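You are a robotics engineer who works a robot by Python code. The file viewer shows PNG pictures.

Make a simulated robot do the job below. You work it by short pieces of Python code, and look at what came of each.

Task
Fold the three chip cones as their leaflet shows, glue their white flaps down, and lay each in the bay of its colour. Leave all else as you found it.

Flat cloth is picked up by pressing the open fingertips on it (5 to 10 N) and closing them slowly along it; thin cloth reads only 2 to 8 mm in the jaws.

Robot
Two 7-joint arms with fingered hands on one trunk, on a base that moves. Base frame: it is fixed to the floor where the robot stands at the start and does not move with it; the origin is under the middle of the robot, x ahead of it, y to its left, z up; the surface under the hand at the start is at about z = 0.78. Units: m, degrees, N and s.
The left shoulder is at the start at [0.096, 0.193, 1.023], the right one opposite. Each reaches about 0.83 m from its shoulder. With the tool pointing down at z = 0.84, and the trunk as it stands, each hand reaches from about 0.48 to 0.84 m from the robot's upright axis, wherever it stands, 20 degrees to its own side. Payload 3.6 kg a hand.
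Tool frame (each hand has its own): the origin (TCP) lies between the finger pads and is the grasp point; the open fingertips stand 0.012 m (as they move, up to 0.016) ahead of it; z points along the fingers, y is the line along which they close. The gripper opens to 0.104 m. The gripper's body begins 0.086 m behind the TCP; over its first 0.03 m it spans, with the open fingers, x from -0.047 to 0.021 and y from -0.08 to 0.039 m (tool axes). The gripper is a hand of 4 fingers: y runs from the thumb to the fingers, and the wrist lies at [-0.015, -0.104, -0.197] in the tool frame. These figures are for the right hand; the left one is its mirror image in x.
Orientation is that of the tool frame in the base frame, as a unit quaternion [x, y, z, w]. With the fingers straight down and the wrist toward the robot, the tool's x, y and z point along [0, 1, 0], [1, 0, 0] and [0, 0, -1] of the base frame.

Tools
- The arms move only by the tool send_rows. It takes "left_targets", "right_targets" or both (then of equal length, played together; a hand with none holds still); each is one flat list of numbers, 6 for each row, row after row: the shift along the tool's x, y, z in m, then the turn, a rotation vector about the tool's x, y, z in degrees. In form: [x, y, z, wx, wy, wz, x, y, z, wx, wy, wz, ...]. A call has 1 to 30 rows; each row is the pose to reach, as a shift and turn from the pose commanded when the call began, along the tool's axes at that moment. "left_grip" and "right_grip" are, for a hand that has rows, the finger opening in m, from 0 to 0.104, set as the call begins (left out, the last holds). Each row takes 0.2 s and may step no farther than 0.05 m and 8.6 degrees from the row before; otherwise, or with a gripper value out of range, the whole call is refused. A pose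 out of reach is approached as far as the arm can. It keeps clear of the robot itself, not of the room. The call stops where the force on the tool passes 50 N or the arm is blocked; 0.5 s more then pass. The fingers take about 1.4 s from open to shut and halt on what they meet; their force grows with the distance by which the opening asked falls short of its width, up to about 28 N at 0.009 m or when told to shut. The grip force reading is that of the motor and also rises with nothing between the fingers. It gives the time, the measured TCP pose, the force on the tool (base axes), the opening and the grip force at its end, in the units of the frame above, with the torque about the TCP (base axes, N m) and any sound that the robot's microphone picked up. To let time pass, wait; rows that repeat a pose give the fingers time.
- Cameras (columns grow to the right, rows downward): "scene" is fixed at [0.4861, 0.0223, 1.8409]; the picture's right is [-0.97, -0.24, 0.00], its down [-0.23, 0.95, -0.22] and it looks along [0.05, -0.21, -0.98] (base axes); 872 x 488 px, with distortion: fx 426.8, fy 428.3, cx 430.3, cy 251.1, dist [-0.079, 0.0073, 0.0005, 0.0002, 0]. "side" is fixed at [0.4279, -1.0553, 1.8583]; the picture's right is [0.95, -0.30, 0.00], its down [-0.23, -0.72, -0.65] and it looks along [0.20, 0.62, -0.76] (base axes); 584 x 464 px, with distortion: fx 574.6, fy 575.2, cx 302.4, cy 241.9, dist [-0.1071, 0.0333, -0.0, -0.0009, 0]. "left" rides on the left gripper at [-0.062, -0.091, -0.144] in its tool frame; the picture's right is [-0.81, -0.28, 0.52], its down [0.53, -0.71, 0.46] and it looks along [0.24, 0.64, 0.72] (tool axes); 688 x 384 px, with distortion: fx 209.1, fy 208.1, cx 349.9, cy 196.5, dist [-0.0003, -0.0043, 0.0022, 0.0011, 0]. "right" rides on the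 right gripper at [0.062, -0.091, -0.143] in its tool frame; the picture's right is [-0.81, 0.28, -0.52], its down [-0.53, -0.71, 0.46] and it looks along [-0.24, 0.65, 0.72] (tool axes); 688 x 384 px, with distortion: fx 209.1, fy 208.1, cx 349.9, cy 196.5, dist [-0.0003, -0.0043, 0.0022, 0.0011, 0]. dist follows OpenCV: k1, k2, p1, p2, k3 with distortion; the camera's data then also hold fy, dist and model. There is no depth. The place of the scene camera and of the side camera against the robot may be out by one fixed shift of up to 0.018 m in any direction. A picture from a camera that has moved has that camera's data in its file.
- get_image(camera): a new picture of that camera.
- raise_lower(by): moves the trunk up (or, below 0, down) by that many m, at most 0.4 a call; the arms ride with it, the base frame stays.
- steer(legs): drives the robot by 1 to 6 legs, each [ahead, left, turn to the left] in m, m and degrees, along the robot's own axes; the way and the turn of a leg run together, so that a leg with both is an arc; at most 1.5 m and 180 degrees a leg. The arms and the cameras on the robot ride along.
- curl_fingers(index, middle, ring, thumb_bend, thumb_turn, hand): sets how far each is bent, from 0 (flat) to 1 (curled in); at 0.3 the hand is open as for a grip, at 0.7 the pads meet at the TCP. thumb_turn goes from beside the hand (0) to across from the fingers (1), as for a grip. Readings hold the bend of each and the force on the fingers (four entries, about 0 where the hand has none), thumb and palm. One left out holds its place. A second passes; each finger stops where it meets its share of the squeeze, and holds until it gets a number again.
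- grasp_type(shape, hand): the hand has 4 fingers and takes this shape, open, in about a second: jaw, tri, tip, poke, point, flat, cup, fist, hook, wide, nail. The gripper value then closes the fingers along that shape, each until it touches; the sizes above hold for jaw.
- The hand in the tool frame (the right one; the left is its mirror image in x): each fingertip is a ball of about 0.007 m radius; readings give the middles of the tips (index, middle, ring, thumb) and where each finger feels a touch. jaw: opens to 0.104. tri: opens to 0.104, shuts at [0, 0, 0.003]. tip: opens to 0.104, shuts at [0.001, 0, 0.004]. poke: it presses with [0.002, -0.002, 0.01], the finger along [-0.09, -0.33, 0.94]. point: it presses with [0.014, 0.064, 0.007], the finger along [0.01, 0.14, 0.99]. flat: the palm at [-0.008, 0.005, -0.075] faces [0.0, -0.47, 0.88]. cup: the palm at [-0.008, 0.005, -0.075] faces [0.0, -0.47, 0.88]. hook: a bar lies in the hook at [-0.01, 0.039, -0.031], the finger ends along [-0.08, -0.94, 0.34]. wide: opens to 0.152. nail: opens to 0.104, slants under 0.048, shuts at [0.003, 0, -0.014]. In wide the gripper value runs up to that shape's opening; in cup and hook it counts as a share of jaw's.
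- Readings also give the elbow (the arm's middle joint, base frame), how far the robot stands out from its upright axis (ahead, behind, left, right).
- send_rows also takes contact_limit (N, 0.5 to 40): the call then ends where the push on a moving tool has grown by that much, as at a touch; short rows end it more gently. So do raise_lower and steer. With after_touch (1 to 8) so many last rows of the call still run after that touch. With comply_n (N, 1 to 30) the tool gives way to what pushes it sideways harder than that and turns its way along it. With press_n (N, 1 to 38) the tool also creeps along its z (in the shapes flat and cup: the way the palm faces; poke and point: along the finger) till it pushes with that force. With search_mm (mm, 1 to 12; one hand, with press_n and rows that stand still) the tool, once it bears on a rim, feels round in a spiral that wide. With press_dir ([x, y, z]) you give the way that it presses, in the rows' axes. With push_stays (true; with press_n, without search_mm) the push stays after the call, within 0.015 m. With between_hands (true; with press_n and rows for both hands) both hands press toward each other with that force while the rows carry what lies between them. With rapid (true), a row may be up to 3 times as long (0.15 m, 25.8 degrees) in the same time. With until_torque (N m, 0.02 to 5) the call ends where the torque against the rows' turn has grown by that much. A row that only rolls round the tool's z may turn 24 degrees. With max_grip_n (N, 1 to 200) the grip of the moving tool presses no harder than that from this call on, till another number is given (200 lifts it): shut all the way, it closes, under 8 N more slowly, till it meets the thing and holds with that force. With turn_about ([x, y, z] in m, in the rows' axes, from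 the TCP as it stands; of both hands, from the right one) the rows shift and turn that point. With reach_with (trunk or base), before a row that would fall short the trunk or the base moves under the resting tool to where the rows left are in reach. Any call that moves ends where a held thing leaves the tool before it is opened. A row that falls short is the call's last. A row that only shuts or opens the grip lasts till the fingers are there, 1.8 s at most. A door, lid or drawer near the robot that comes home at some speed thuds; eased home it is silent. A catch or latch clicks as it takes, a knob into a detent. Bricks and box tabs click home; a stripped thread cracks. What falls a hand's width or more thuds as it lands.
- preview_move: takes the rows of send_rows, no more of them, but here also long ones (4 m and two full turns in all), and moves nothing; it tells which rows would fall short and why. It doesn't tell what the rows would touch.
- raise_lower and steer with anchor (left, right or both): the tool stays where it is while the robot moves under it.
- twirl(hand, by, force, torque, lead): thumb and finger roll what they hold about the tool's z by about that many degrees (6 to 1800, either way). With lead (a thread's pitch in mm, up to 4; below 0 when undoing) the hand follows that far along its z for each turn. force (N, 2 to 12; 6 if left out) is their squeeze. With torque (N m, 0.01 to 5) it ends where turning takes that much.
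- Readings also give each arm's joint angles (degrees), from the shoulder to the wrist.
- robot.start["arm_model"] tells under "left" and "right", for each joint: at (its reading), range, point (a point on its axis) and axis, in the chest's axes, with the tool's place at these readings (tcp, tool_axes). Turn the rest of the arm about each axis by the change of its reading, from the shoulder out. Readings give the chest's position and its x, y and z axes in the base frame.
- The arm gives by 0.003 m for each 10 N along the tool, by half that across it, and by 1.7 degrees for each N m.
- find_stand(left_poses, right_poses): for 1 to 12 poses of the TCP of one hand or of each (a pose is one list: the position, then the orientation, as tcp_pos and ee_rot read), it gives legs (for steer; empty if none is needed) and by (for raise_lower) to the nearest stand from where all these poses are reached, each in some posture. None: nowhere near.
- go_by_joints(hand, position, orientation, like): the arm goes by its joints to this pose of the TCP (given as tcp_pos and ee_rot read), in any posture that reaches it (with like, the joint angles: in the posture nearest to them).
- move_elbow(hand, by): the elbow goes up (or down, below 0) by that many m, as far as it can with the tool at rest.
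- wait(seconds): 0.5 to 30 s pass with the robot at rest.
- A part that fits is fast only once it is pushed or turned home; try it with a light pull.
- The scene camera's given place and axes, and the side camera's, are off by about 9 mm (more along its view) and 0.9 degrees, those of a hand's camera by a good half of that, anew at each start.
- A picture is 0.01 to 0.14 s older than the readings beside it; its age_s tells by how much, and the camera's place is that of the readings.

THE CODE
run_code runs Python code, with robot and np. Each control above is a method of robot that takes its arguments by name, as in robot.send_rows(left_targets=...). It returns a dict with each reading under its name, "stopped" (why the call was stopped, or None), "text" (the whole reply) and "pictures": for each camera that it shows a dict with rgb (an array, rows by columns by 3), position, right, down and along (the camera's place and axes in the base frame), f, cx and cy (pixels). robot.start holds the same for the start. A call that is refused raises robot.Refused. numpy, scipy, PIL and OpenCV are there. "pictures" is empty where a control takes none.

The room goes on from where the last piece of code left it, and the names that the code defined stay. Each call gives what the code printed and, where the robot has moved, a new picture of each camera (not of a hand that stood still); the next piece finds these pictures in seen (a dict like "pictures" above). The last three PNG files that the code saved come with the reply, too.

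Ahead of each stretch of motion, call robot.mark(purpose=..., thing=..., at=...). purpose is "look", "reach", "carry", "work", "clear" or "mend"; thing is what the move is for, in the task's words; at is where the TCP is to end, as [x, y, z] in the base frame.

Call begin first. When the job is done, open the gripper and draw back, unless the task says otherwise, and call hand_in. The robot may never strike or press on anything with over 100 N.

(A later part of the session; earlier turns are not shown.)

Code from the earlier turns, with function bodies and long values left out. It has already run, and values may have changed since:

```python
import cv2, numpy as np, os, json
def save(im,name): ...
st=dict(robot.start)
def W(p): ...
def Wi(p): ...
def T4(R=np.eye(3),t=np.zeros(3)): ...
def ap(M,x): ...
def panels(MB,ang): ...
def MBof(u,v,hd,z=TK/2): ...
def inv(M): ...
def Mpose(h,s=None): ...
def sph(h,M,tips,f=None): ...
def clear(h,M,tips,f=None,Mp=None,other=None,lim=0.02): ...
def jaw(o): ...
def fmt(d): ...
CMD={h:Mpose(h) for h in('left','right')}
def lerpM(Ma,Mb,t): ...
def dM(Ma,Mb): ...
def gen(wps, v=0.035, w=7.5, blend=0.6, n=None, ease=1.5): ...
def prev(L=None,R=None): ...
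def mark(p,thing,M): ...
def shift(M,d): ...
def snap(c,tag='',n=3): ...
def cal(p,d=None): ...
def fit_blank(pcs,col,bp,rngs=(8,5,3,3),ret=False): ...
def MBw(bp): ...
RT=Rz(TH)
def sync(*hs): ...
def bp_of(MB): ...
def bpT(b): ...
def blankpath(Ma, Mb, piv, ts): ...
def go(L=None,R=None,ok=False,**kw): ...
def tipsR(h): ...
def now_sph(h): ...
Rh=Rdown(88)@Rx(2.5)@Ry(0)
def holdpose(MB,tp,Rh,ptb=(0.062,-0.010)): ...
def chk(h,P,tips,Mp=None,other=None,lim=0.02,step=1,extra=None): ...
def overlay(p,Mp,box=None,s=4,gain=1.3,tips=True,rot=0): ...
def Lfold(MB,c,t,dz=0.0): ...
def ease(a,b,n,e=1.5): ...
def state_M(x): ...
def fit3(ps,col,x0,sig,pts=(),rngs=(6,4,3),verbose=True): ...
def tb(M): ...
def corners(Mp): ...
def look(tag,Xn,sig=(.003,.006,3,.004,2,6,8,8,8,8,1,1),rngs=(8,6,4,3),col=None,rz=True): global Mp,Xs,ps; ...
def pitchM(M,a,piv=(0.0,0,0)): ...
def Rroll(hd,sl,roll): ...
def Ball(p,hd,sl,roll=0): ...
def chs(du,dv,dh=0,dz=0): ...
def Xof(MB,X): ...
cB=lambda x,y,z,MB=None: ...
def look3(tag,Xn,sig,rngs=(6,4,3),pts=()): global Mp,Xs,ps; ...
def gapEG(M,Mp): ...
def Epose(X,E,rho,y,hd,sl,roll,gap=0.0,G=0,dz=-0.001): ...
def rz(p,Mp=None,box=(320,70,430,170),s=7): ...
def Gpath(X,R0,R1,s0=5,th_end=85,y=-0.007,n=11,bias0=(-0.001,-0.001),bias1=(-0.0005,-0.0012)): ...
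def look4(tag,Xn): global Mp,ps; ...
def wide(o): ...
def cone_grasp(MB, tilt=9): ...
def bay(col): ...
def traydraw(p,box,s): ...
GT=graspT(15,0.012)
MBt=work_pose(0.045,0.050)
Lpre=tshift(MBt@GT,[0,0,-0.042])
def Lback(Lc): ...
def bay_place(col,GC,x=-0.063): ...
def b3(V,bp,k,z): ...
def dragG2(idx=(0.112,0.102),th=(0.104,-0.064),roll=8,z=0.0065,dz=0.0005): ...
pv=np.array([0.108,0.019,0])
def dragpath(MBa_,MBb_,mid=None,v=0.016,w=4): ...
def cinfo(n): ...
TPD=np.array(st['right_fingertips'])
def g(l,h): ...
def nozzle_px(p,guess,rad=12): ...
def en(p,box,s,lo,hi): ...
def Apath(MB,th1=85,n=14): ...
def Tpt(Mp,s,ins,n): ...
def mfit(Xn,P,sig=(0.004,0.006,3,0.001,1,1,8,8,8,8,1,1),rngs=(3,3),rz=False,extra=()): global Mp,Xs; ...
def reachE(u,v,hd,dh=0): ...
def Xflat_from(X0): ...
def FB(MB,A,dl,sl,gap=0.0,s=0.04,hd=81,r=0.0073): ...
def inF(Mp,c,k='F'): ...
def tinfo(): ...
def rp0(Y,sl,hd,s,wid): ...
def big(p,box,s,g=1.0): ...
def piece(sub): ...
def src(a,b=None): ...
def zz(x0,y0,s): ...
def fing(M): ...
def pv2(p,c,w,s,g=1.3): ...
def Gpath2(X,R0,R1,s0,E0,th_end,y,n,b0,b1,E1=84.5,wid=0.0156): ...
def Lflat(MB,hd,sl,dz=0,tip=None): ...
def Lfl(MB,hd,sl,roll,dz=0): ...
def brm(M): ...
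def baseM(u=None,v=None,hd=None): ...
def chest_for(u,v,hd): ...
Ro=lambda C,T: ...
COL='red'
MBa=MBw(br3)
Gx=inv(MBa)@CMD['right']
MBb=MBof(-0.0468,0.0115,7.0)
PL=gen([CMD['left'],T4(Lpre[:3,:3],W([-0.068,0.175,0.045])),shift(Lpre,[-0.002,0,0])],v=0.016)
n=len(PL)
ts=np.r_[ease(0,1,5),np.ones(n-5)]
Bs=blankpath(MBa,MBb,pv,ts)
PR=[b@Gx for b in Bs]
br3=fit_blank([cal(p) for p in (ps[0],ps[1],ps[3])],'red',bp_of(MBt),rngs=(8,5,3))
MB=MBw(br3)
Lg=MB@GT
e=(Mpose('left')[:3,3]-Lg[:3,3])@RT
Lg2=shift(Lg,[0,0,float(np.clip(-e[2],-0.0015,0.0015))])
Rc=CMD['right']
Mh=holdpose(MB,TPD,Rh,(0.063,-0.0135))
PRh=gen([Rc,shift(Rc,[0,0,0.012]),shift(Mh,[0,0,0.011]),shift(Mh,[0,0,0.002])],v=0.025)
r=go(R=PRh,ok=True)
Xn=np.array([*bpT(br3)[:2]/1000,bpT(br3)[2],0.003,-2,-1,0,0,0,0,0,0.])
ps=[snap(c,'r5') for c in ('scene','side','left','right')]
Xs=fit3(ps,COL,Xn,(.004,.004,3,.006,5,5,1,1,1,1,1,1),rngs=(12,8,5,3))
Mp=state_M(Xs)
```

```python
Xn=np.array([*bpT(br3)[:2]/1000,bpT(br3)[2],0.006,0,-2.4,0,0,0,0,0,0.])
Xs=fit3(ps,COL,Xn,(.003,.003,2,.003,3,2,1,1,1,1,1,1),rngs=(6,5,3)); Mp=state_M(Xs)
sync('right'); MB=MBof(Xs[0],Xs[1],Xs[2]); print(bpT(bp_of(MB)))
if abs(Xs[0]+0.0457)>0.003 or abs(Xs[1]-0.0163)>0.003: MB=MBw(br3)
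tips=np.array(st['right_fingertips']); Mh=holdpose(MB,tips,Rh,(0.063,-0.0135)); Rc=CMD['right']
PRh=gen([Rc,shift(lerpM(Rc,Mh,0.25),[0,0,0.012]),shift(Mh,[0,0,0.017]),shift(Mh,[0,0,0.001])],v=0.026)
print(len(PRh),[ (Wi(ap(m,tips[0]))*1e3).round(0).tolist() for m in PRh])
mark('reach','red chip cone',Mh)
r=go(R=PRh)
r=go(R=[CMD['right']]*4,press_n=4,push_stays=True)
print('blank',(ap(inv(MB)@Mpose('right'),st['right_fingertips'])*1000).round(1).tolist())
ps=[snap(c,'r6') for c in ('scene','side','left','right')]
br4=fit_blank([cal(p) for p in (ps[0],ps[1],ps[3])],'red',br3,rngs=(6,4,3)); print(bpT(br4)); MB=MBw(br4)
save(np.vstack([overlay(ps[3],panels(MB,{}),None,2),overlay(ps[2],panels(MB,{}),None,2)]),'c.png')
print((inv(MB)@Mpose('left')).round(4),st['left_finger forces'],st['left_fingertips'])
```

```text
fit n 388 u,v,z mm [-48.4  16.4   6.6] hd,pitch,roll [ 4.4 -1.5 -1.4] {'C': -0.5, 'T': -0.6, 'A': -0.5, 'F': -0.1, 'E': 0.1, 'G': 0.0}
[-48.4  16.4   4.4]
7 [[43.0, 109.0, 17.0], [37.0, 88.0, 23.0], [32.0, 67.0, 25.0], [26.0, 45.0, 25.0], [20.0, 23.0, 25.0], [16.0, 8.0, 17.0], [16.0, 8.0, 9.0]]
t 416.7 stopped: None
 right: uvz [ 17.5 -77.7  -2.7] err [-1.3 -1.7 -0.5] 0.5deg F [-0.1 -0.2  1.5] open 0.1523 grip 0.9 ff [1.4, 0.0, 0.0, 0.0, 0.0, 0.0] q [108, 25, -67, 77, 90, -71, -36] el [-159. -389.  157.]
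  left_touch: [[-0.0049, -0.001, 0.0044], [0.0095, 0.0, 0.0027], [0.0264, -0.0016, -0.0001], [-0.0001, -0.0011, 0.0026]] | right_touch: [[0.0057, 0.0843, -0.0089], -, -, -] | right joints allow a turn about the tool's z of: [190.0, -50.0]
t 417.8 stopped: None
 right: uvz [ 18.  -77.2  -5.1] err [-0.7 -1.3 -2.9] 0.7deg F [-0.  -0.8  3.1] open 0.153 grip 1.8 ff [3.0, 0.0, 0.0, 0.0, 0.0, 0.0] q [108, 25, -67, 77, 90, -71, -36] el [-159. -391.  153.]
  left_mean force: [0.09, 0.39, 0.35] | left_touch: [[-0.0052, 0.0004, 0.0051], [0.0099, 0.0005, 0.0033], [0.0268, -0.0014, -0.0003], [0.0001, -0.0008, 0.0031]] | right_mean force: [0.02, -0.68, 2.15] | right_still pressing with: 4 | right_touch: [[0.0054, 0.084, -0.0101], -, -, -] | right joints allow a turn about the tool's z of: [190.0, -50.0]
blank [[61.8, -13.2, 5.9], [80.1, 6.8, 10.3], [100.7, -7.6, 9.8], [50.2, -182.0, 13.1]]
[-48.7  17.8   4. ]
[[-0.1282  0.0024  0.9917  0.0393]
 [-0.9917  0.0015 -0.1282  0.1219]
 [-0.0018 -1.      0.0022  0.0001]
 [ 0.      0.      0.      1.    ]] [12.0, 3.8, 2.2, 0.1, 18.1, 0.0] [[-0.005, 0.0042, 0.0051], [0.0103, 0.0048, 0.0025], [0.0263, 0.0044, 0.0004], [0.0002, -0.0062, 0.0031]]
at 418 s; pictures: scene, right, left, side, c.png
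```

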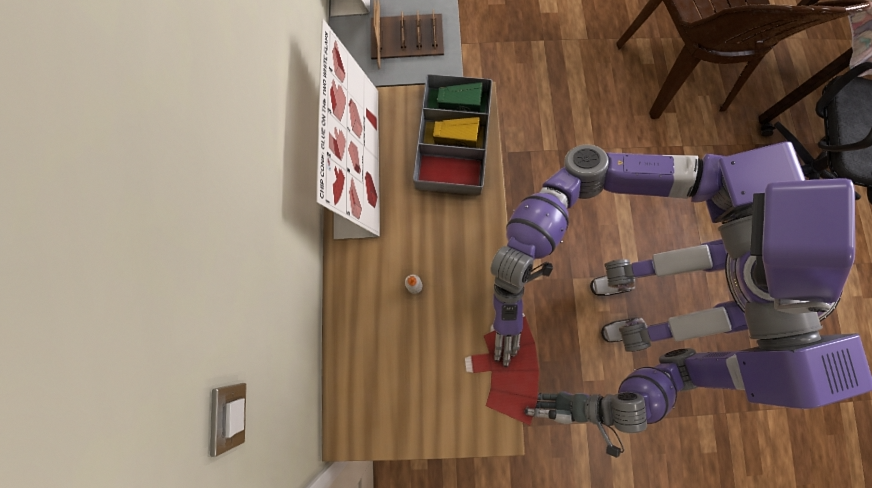

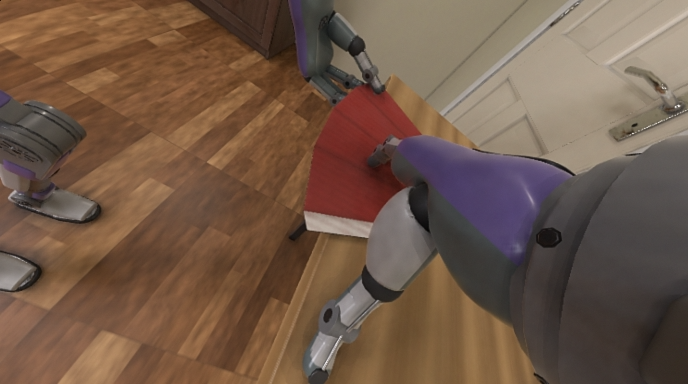

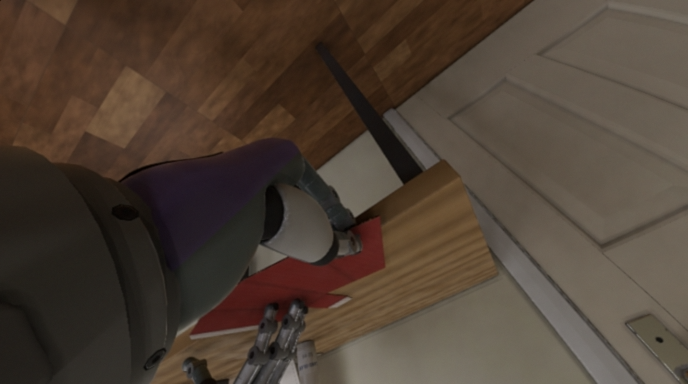

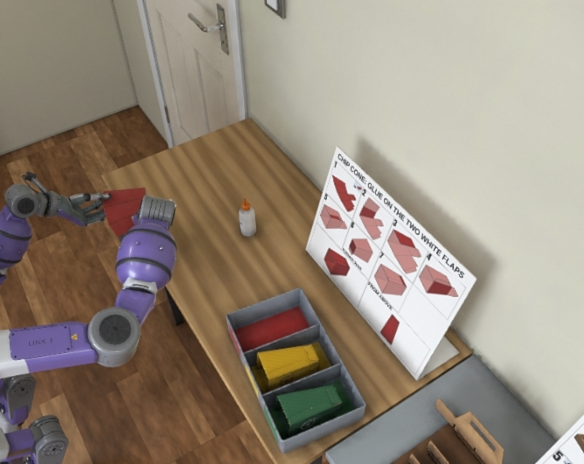

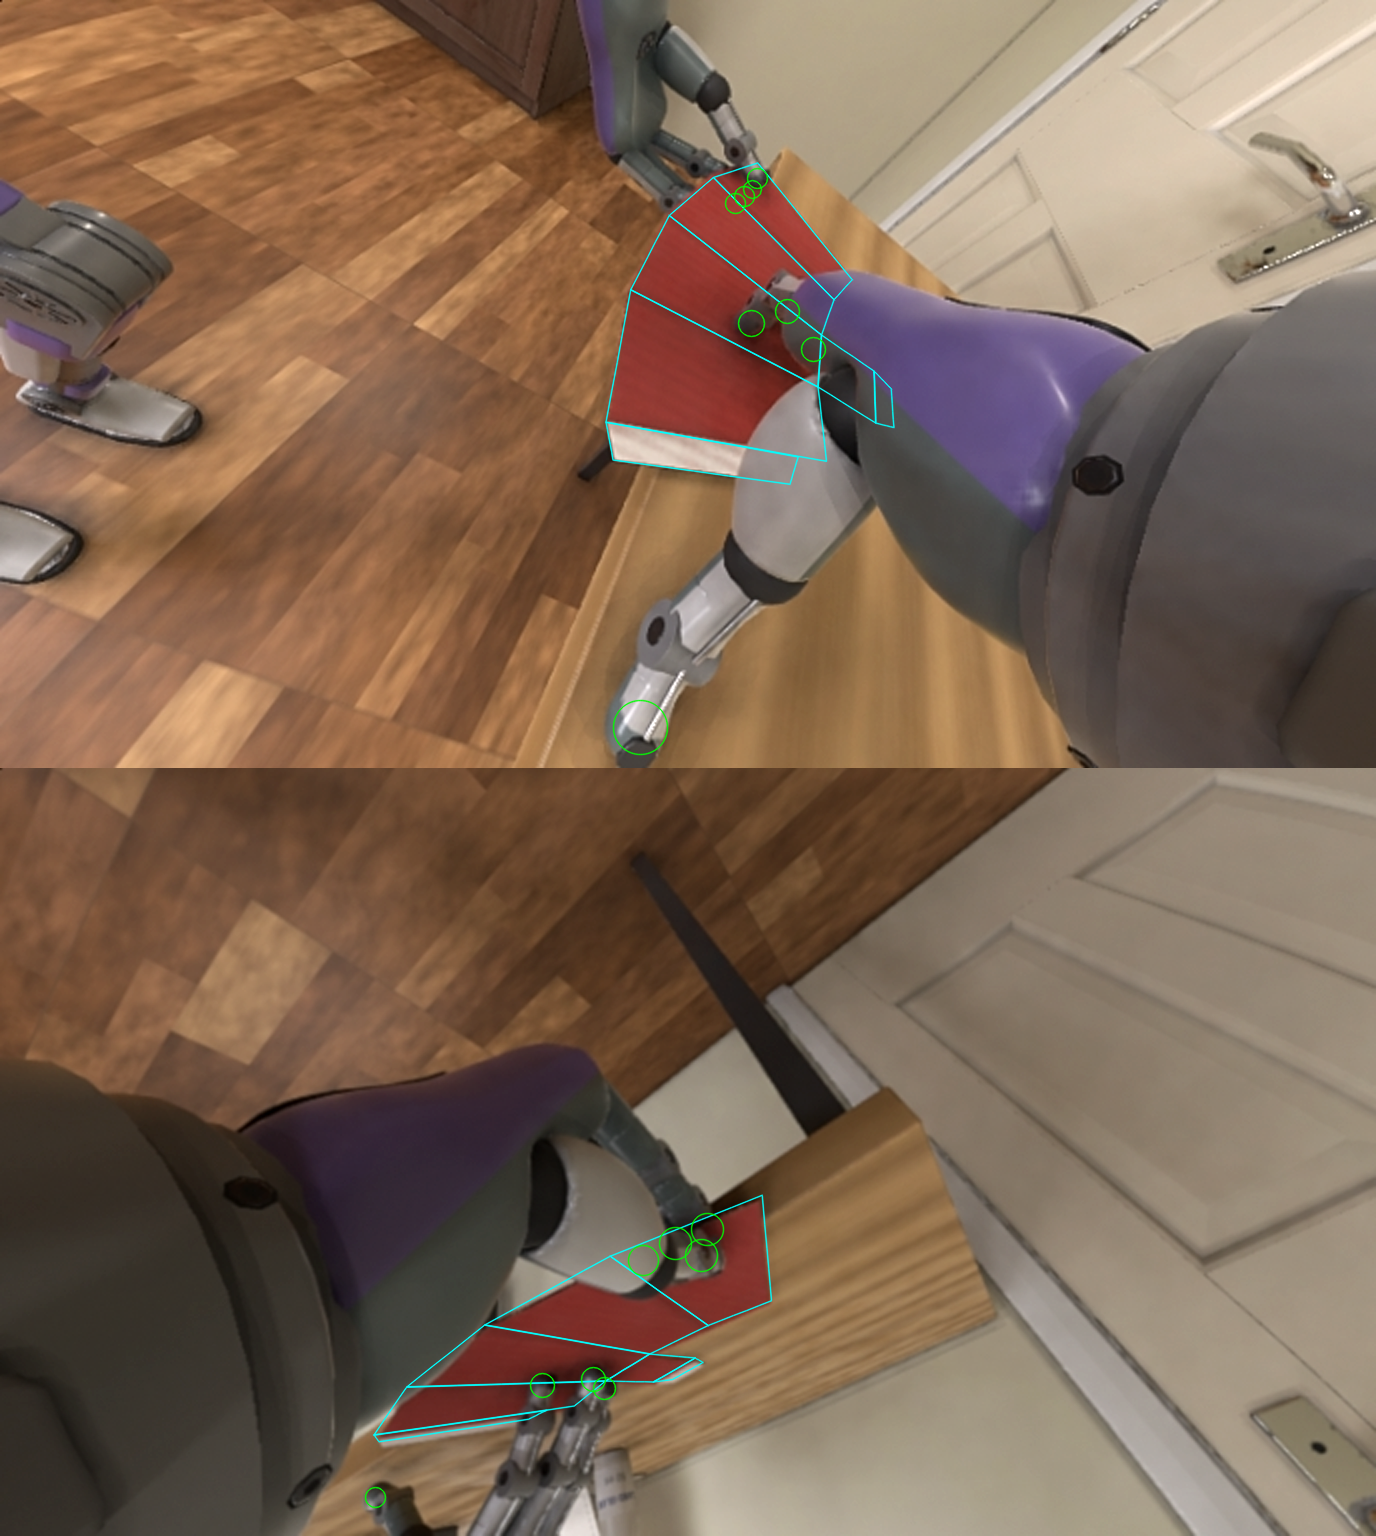

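```python
sync('left'); MB0=MB.copy()
GTm=inv(MB)@Mpose('left'); GTm[2,3]=0.0
tl=tipsR('left')
cs=list(ease(0,90,13)); tsq=list(ease(0,68,10))
PF=[Lfold(MB,c,0,0.001) for c in cs]+[Lfold(MB,90,t,0.001) for t in tsq]
print(max(dM(a,b)[1] for a,b in zip([CMD['left']]+PF,PF)))
Q=chk('left',PF,tl,other=now_sph('right'),step=2)
print(fmt(clear('right',Mpose('right'),np.array(st['right_fingertips']),Mp=panels(MB,dict(C=90,T=68)))))
rp=prev(L=PF); assert 'every row' in rp['text']
mark('work','red chip cone: fold side up and top over',PF[-1])
r=go(L=PF[:13])
assert np.linalg.norm(st['left_wrist_force'])<6
r=go(L=PF[13:])
Xs=np.array([*bpT(br4)[:2]/1000,bpT(br4)[2],0.001,0,0,90,68,0,0,0,0])
look('r7',Xs,rz=False)
```

```text
7.846153846153857
left 23 rows margin 13 maxstep 7 (array([ 44.,  -6.,  10., 127.,  10., -83., 159.]), array([ 45.,  32., -41., 118., -87., -45., 127.]))
    table:6(idx7@0)
table:-0(idx7) B:-2(idx7) C:11(mid7) A:6(idx7) E:9(ring7)
preview: every row is in reach
left fingertips at the last pose, as now bent (base frame): [[0.285, 0.014, 0.861], [0.282, 0.026, 0.856], [0.277, 0.041, 0.849], [0.281, 0.013, 0.85]]
t 420.8 stopped: None
 left: uvz [-21.1  48.8  94.8] err [ 0.8 -1.1  0.8] 0.3deg F [0.1 1.  0.2] open 0.0 grip 18.4 ff [12.7, 3.7, 1.9, 0.1, 17.6, 0.0] q [50, 11, -40, 123, -62, -80, 144] el [-416.  115.  -57.]
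  left_touch: [[-0.0048, 0.0013, 0.0051], [0.01, 0.0001, 0.0031], [0.0266, -0.0001, -0.0005], [-0.0002, -0.0011, 0.0028]] | right_still pressing with: 4 | right_touch: [[0.0069, 0.0849, -0.0111], -, -, -] | left joints allow a turn about the tool's z of: [170.0, -90.0]
t 423.1 stopped: None
 left: uvz [-25.6  21.8  75.2] err [1.3 0.5 0.2] 0.4deg F [0.5 0.5 2.6] open 0.0 grip 18.1 ff [13.0, 3.5, 2.3, 0.1, 16.4, 0.1] q [55, 39, -54, 118, -82, -56, 129] el [-432.  252.    0.]
  left_touch: [[-0.0048, 0.0009, 0.0045], [0.011, 0.0004, 0.0027], [0.028, 0.0003, 0.0006], [0.0001, 0.0002, 0.0027]] | right_still pressing with: 4 | right_touch: [[0.006, 0.0847, -0.0114], -, -, -] | left joints allow a turn about the tool's z of: [300.0, -150.0]
fit n 444 u,v,z mm [-48.6  17.   -0.1] hd,pitch,roll [ 5.   0.1 -0.7] {'C': 87.9, 'T': 67.8, 'A': 0.6, 'F': 1.4, 'E': -0.0, 'G': -0.0}
box (np.int64(454), np.int64(299), np.int64(574), np.int64(419))
box (np.int64(72), np.int64(155), np.int64(192), np.int64(275))
B {'M1': [-45.4, -15.8, 0.3], 'M2': [-51.0, 50.1, -0.5], 'N1': [67.2, 5.6, -0.1], 'N2': [63.3, 47.3, -0.6]}
T {'M3': [-44.2, 53.2, 64.7], 'M4': [-34.1, -5.7, 90.1], 'N3': [67.6, 49.3, 41.9], 'N4': [74.1, 12.1, 57.9]}
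A {'M0': [-25.6, -81.8, 1.7], 'N0': [79.7, -37.0, 0.8]}
F {'F0': [-16.8, -93.5, 2.3], 'F1': [60.5, -60.9, 1.7]}
G {'G1': [127.6, 16.3, -0.3], 'G2': [124.9, 47.1, -0.6]}
at 423 s; pictures: scene, left, side, a.png, b.png
```

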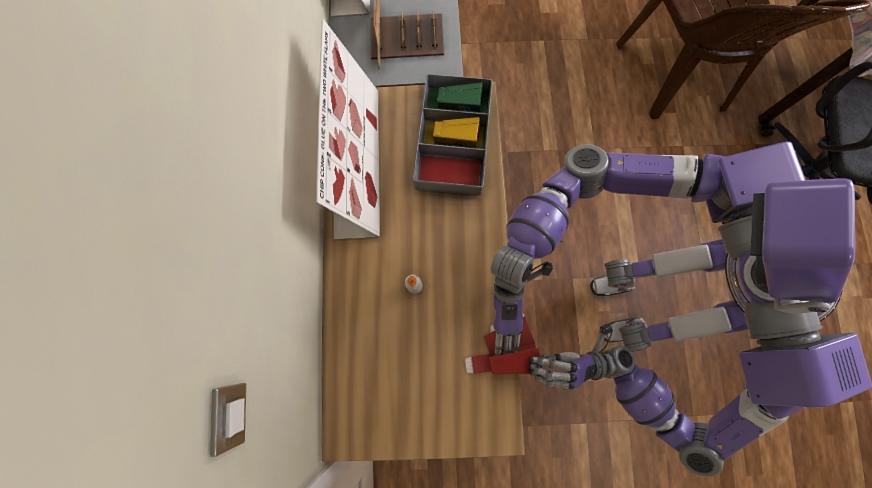

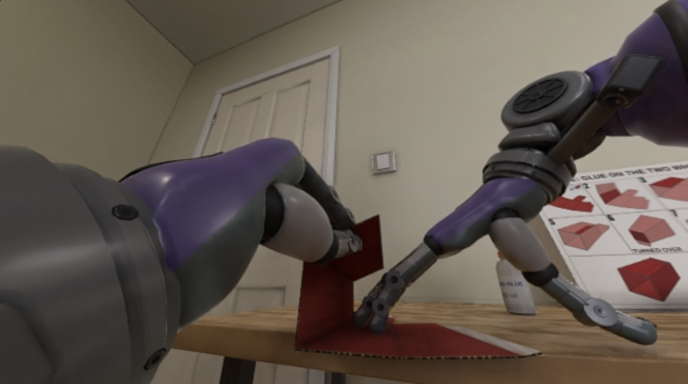

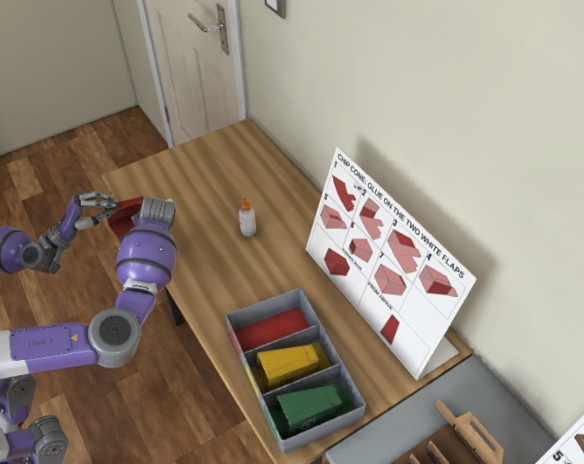

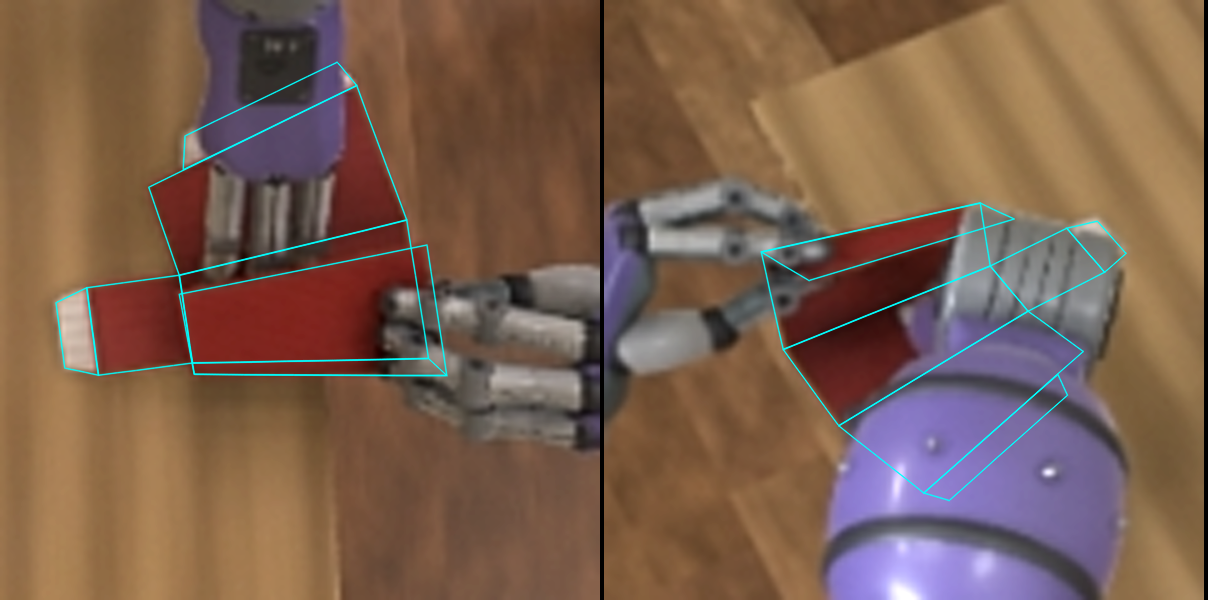

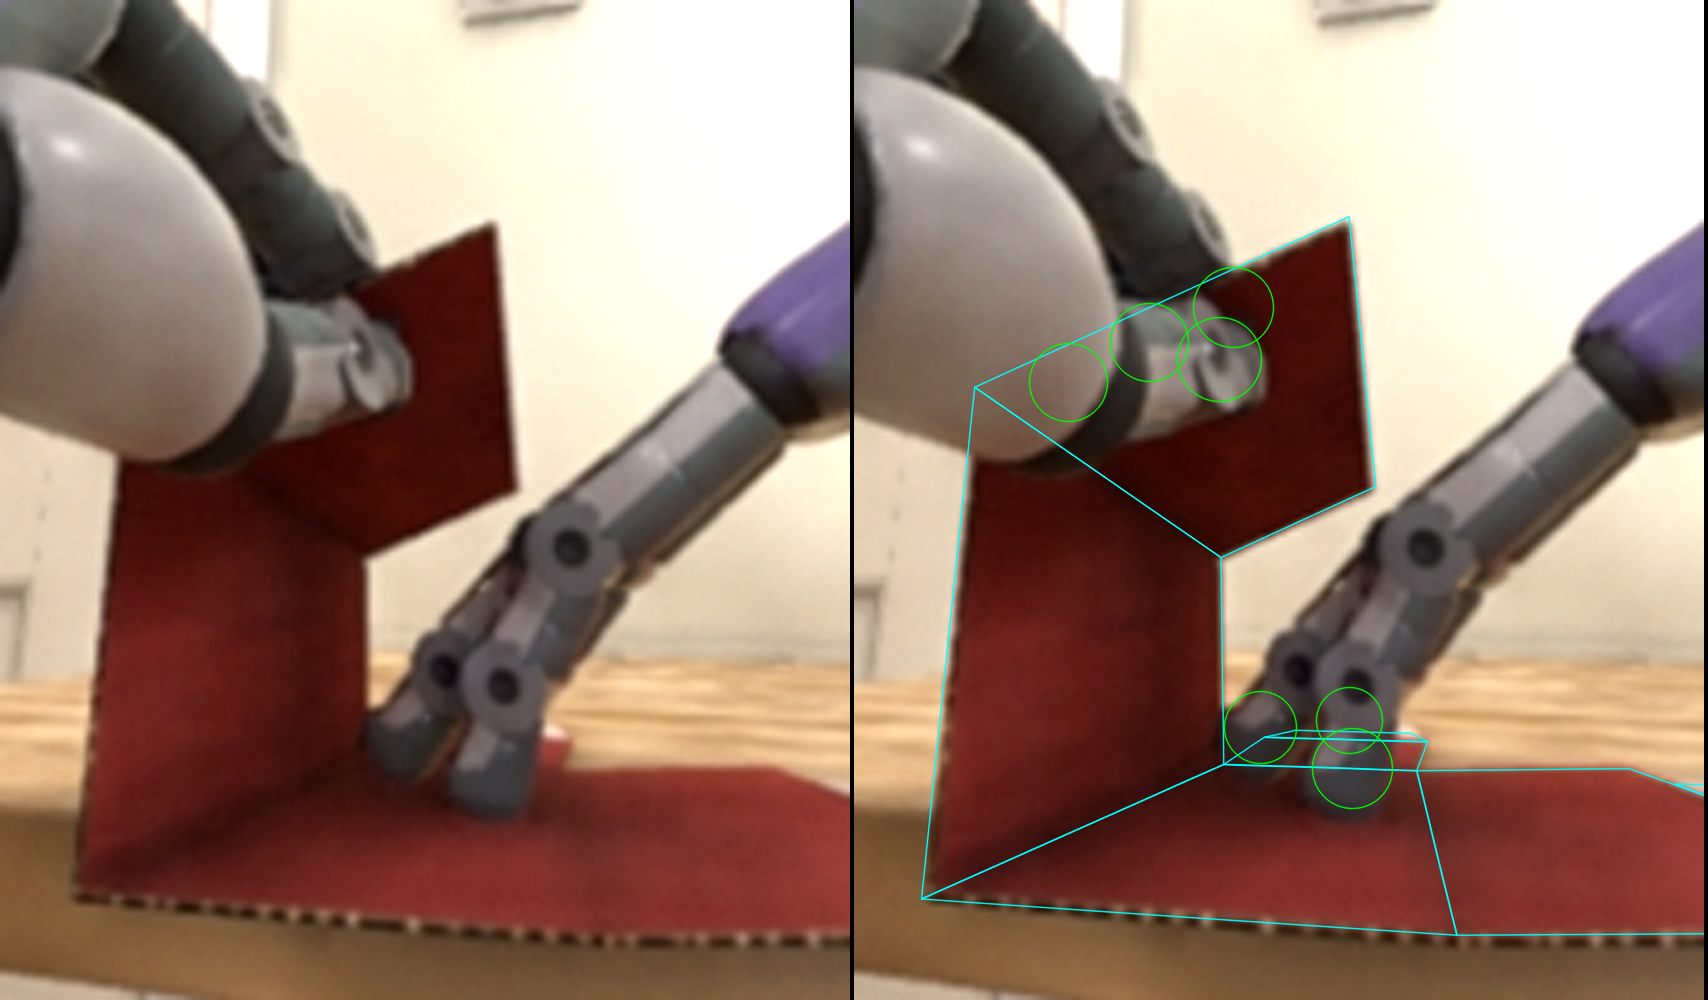

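```python
MB1=MBof(Xs[0],Xs[1],Xs[2]); MB2=MBof(-0.011,0.050,-12)
sync('right')
GR=inv(MB1)@CMD['right']; GL=inv(MB1)@CMD['left']
Bs=blankpath(MB1,MB2,[0.063,-0.0135,0],list(ease(0,1,12,2.0)))
PL=[shift(b@GL,[0,0,0.0045*min(1,(i+1)/2)]) for i,b in enumerate(Bs)]
PR=[b@GR for b in Bs]
tr=np.array(st['right_fingertips'])
chk('left',PL,tl,other=sph('right',PR[-1],tr),step=11); chk('right',PR,tr,step=3)
mark('carry','red chip cone',PL[-1])
r=go(L=PL,R=PR)
Xn=Xs.copy(); Xn[:3]=[-0.012,0.047,-9]; Xn[3]=0.001; Xn[4]=0
look('r8',Xn,rz=False)
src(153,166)
```

```text
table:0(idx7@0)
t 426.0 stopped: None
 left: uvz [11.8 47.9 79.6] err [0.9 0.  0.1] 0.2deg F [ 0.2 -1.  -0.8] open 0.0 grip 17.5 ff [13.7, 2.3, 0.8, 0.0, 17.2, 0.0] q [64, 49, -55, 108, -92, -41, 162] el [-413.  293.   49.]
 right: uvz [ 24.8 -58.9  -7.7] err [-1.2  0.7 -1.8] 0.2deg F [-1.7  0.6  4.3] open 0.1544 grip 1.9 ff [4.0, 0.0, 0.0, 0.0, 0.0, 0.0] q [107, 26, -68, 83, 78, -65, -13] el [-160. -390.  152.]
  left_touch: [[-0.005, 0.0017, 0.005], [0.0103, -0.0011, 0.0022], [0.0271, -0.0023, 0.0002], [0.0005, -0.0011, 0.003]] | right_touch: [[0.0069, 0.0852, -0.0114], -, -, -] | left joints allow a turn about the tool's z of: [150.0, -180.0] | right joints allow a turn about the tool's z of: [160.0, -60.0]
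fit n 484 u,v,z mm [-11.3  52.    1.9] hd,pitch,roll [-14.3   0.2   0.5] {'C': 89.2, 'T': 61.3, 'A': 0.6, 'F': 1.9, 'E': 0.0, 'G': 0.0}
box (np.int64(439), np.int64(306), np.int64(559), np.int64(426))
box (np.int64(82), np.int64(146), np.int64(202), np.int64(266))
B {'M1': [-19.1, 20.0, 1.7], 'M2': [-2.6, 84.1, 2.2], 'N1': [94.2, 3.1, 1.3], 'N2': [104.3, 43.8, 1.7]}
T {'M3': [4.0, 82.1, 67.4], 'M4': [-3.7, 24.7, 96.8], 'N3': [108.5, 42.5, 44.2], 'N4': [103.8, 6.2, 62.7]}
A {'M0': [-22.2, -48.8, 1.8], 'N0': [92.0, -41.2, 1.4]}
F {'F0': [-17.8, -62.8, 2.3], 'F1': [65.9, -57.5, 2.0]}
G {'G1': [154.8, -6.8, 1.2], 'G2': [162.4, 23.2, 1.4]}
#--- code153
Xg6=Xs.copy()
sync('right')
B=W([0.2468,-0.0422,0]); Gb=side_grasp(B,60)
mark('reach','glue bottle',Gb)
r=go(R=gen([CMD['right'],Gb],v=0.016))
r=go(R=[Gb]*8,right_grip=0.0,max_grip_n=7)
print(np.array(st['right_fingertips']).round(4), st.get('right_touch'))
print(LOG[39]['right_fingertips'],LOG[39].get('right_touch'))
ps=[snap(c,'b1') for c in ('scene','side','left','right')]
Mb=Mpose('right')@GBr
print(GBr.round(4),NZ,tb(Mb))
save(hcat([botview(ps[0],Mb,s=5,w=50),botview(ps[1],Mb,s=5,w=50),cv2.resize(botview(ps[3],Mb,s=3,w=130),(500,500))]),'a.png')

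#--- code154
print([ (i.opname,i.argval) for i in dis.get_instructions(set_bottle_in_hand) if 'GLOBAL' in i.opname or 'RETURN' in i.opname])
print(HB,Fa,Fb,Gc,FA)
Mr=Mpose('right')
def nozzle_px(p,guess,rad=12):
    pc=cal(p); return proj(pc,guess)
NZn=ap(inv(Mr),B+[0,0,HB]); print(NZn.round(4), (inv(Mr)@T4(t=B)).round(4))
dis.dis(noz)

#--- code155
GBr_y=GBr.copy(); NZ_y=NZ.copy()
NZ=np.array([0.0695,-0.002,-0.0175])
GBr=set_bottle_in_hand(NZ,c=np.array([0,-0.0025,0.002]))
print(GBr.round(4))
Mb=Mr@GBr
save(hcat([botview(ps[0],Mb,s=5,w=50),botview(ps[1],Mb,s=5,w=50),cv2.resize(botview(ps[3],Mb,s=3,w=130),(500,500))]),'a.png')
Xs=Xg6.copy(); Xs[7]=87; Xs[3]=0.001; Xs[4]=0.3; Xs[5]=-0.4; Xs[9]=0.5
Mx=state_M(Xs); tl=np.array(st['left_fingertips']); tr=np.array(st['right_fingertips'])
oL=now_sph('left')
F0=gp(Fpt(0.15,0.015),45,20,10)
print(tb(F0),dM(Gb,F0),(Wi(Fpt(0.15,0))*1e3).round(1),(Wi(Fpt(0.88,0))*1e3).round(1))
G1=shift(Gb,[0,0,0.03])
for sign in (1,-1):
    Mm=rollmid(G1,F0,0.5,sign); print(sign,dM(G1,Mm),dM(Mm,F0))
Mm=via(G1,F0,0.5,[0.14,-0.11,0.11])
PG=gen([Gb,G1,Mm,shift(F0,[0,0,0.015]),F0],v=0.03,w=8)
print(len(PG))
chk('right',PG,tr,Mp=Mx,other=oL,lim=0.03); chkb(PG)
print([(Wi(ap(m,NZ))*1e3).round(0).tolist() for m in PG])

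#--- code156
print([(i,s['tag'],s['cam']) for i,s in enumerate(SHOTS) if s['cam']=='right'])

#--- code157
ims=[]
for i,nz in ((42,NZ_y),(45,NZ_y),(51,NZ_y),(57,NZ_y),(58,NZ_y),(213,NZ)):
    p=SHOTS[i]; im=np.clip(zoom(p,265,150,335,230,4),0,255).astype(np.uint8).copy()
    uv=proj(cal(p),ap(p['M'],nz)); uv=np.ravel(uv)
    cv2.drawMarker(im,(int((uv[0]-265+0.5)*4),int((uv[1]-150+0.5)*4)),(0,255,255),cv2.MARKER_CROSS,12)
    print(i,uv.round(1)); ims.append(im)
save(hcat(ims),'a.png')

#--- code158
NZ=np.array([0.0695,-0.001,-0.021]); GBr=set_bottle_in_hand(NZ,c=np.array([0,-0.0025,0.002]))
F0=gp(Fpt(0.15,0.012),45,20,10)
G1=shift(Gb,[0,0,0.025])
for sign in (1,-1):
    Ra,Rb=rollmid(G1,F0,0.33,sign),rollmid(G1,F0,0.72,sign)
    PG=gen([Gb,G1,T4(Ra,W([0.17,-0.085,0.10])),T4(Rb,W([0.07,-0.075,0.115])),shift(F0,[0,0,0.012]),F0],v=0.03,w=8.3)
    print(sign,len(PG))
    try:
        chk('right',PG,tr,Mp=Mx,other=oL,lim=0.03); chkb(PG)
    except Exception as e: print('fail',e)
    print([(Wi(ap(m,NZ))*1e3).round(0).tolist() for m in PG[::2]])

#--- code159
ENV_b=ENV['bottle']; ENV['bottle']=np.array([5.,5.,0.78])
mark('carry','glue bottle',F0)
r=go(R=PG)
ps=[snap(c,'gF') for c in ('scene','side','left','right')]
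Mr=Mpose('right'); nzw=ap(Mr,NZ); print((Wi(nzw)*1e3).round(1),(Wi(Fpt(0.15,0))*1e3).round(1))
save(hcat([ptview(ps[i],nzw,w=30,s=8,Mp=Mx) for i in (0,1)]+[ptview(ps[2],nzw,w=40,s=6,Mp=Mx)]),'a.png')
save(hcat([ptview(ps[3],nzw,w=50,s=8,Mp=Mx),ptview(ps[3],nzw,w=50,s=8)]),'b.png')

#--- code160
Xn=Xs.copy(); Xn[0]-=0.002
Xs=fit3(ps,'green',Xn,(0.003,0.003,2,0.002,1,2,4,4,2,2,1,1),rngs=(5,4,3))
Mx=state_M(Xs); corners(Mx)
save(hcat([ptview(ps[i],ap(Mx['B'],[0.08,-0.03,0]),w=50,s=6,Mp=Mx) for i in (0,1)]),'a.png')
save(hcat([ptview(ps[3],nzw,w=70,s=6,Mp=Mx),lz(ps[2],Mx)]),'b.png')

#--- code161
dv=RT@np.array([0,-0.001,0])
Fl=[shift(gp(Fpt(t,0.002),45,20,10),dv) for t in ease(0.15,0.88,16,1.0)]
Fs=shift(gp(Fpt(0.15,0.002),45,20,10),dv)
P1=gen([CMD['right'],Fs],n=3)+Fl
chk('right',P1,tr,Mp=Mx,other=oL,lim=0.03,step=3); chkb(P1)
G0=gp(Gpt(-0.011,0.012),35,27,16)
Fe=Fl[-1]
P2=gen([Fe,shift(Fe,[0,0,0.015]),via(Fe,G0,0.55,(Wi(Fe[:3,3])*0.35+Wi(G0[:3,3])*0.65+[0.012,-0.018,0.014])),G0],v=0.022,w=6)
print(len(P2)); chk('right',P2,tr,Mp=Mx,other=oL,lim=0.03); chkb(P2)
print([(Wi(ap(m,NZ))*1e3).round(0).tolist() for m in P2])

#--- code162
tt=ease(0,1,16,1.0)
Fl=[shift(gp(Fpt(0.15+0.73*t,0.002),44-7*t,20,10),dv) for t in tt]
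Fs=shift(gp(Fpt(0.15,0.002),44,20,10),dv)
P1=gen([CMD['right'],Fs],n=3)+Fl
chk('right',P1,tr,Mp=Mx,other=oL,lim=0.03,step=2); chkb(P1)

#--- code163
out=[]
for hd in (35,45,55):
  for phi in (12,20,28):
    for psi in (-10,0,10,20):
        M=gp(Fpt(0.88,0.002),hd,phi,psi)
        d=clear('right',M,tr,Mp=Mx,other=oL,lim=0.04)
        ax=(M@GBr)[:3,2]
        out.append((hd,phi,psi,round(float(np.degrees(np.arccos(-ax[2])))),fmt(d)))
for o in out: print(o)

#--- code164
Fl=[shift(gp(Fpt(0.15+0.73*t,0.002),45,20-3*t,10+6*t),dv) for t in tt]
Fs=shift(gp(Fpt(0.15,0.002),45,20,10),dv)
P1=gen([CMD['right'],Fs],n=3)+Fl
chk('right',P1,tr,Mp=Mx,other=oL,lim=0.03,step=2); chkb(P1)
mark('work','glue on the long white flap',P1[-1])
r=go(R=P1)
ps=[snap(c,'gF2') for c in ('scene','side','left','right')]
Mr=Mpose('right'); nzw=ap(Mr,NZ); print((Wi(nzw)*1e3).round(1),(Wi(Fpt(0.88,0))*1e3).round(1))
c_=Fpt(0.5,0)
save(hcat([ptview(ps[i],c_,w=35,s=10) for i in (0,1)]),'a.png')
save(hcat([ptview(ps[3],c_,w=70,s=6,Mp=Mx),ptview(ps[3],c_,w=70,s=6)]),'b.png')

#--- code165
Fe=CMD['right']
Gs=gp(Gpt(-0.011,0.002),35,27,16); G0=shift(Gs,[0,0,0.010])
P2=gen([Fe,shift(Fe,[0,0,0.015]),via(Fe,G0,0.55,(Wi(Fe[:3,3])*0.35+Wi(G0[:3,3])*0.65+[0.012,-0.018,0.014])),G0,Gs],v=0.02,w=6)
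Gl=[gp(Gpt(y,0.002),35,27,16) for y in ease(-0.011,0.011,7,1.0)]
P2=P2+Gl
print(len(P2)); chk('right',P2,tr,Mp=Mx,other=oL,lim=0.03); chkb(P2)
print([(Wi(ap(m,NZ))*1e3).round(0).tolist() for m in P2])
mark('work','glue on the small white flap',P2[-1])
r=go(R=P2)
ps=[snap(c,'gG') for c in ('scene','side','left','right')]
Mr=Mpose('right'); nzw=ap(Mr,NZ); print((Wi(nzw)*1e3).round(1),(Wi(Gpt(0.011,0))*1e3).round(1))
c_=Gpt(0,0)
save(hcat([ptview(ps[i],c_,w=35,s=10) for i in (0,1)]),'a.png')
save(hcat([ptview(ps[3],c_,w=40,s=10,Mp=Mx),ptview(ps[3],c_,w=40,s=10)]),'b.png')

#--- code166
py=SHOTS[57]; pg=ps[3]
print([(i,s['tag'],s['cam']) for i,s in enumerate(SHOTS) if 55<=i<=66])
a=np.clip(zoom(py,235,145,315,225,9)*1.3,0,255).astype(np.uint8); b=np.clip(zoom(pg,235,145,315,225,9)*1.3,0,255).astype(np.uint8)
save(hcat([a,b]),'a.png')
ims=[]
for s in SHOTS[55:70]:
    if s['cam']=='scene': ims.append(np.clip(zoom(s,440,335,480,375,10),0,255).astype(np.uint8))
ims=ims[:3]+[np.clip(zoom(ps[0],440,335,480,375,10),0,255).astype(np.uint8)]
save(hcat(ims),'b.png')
at 426 s; pictures: scene, right, left, side, a.png, b.png
```

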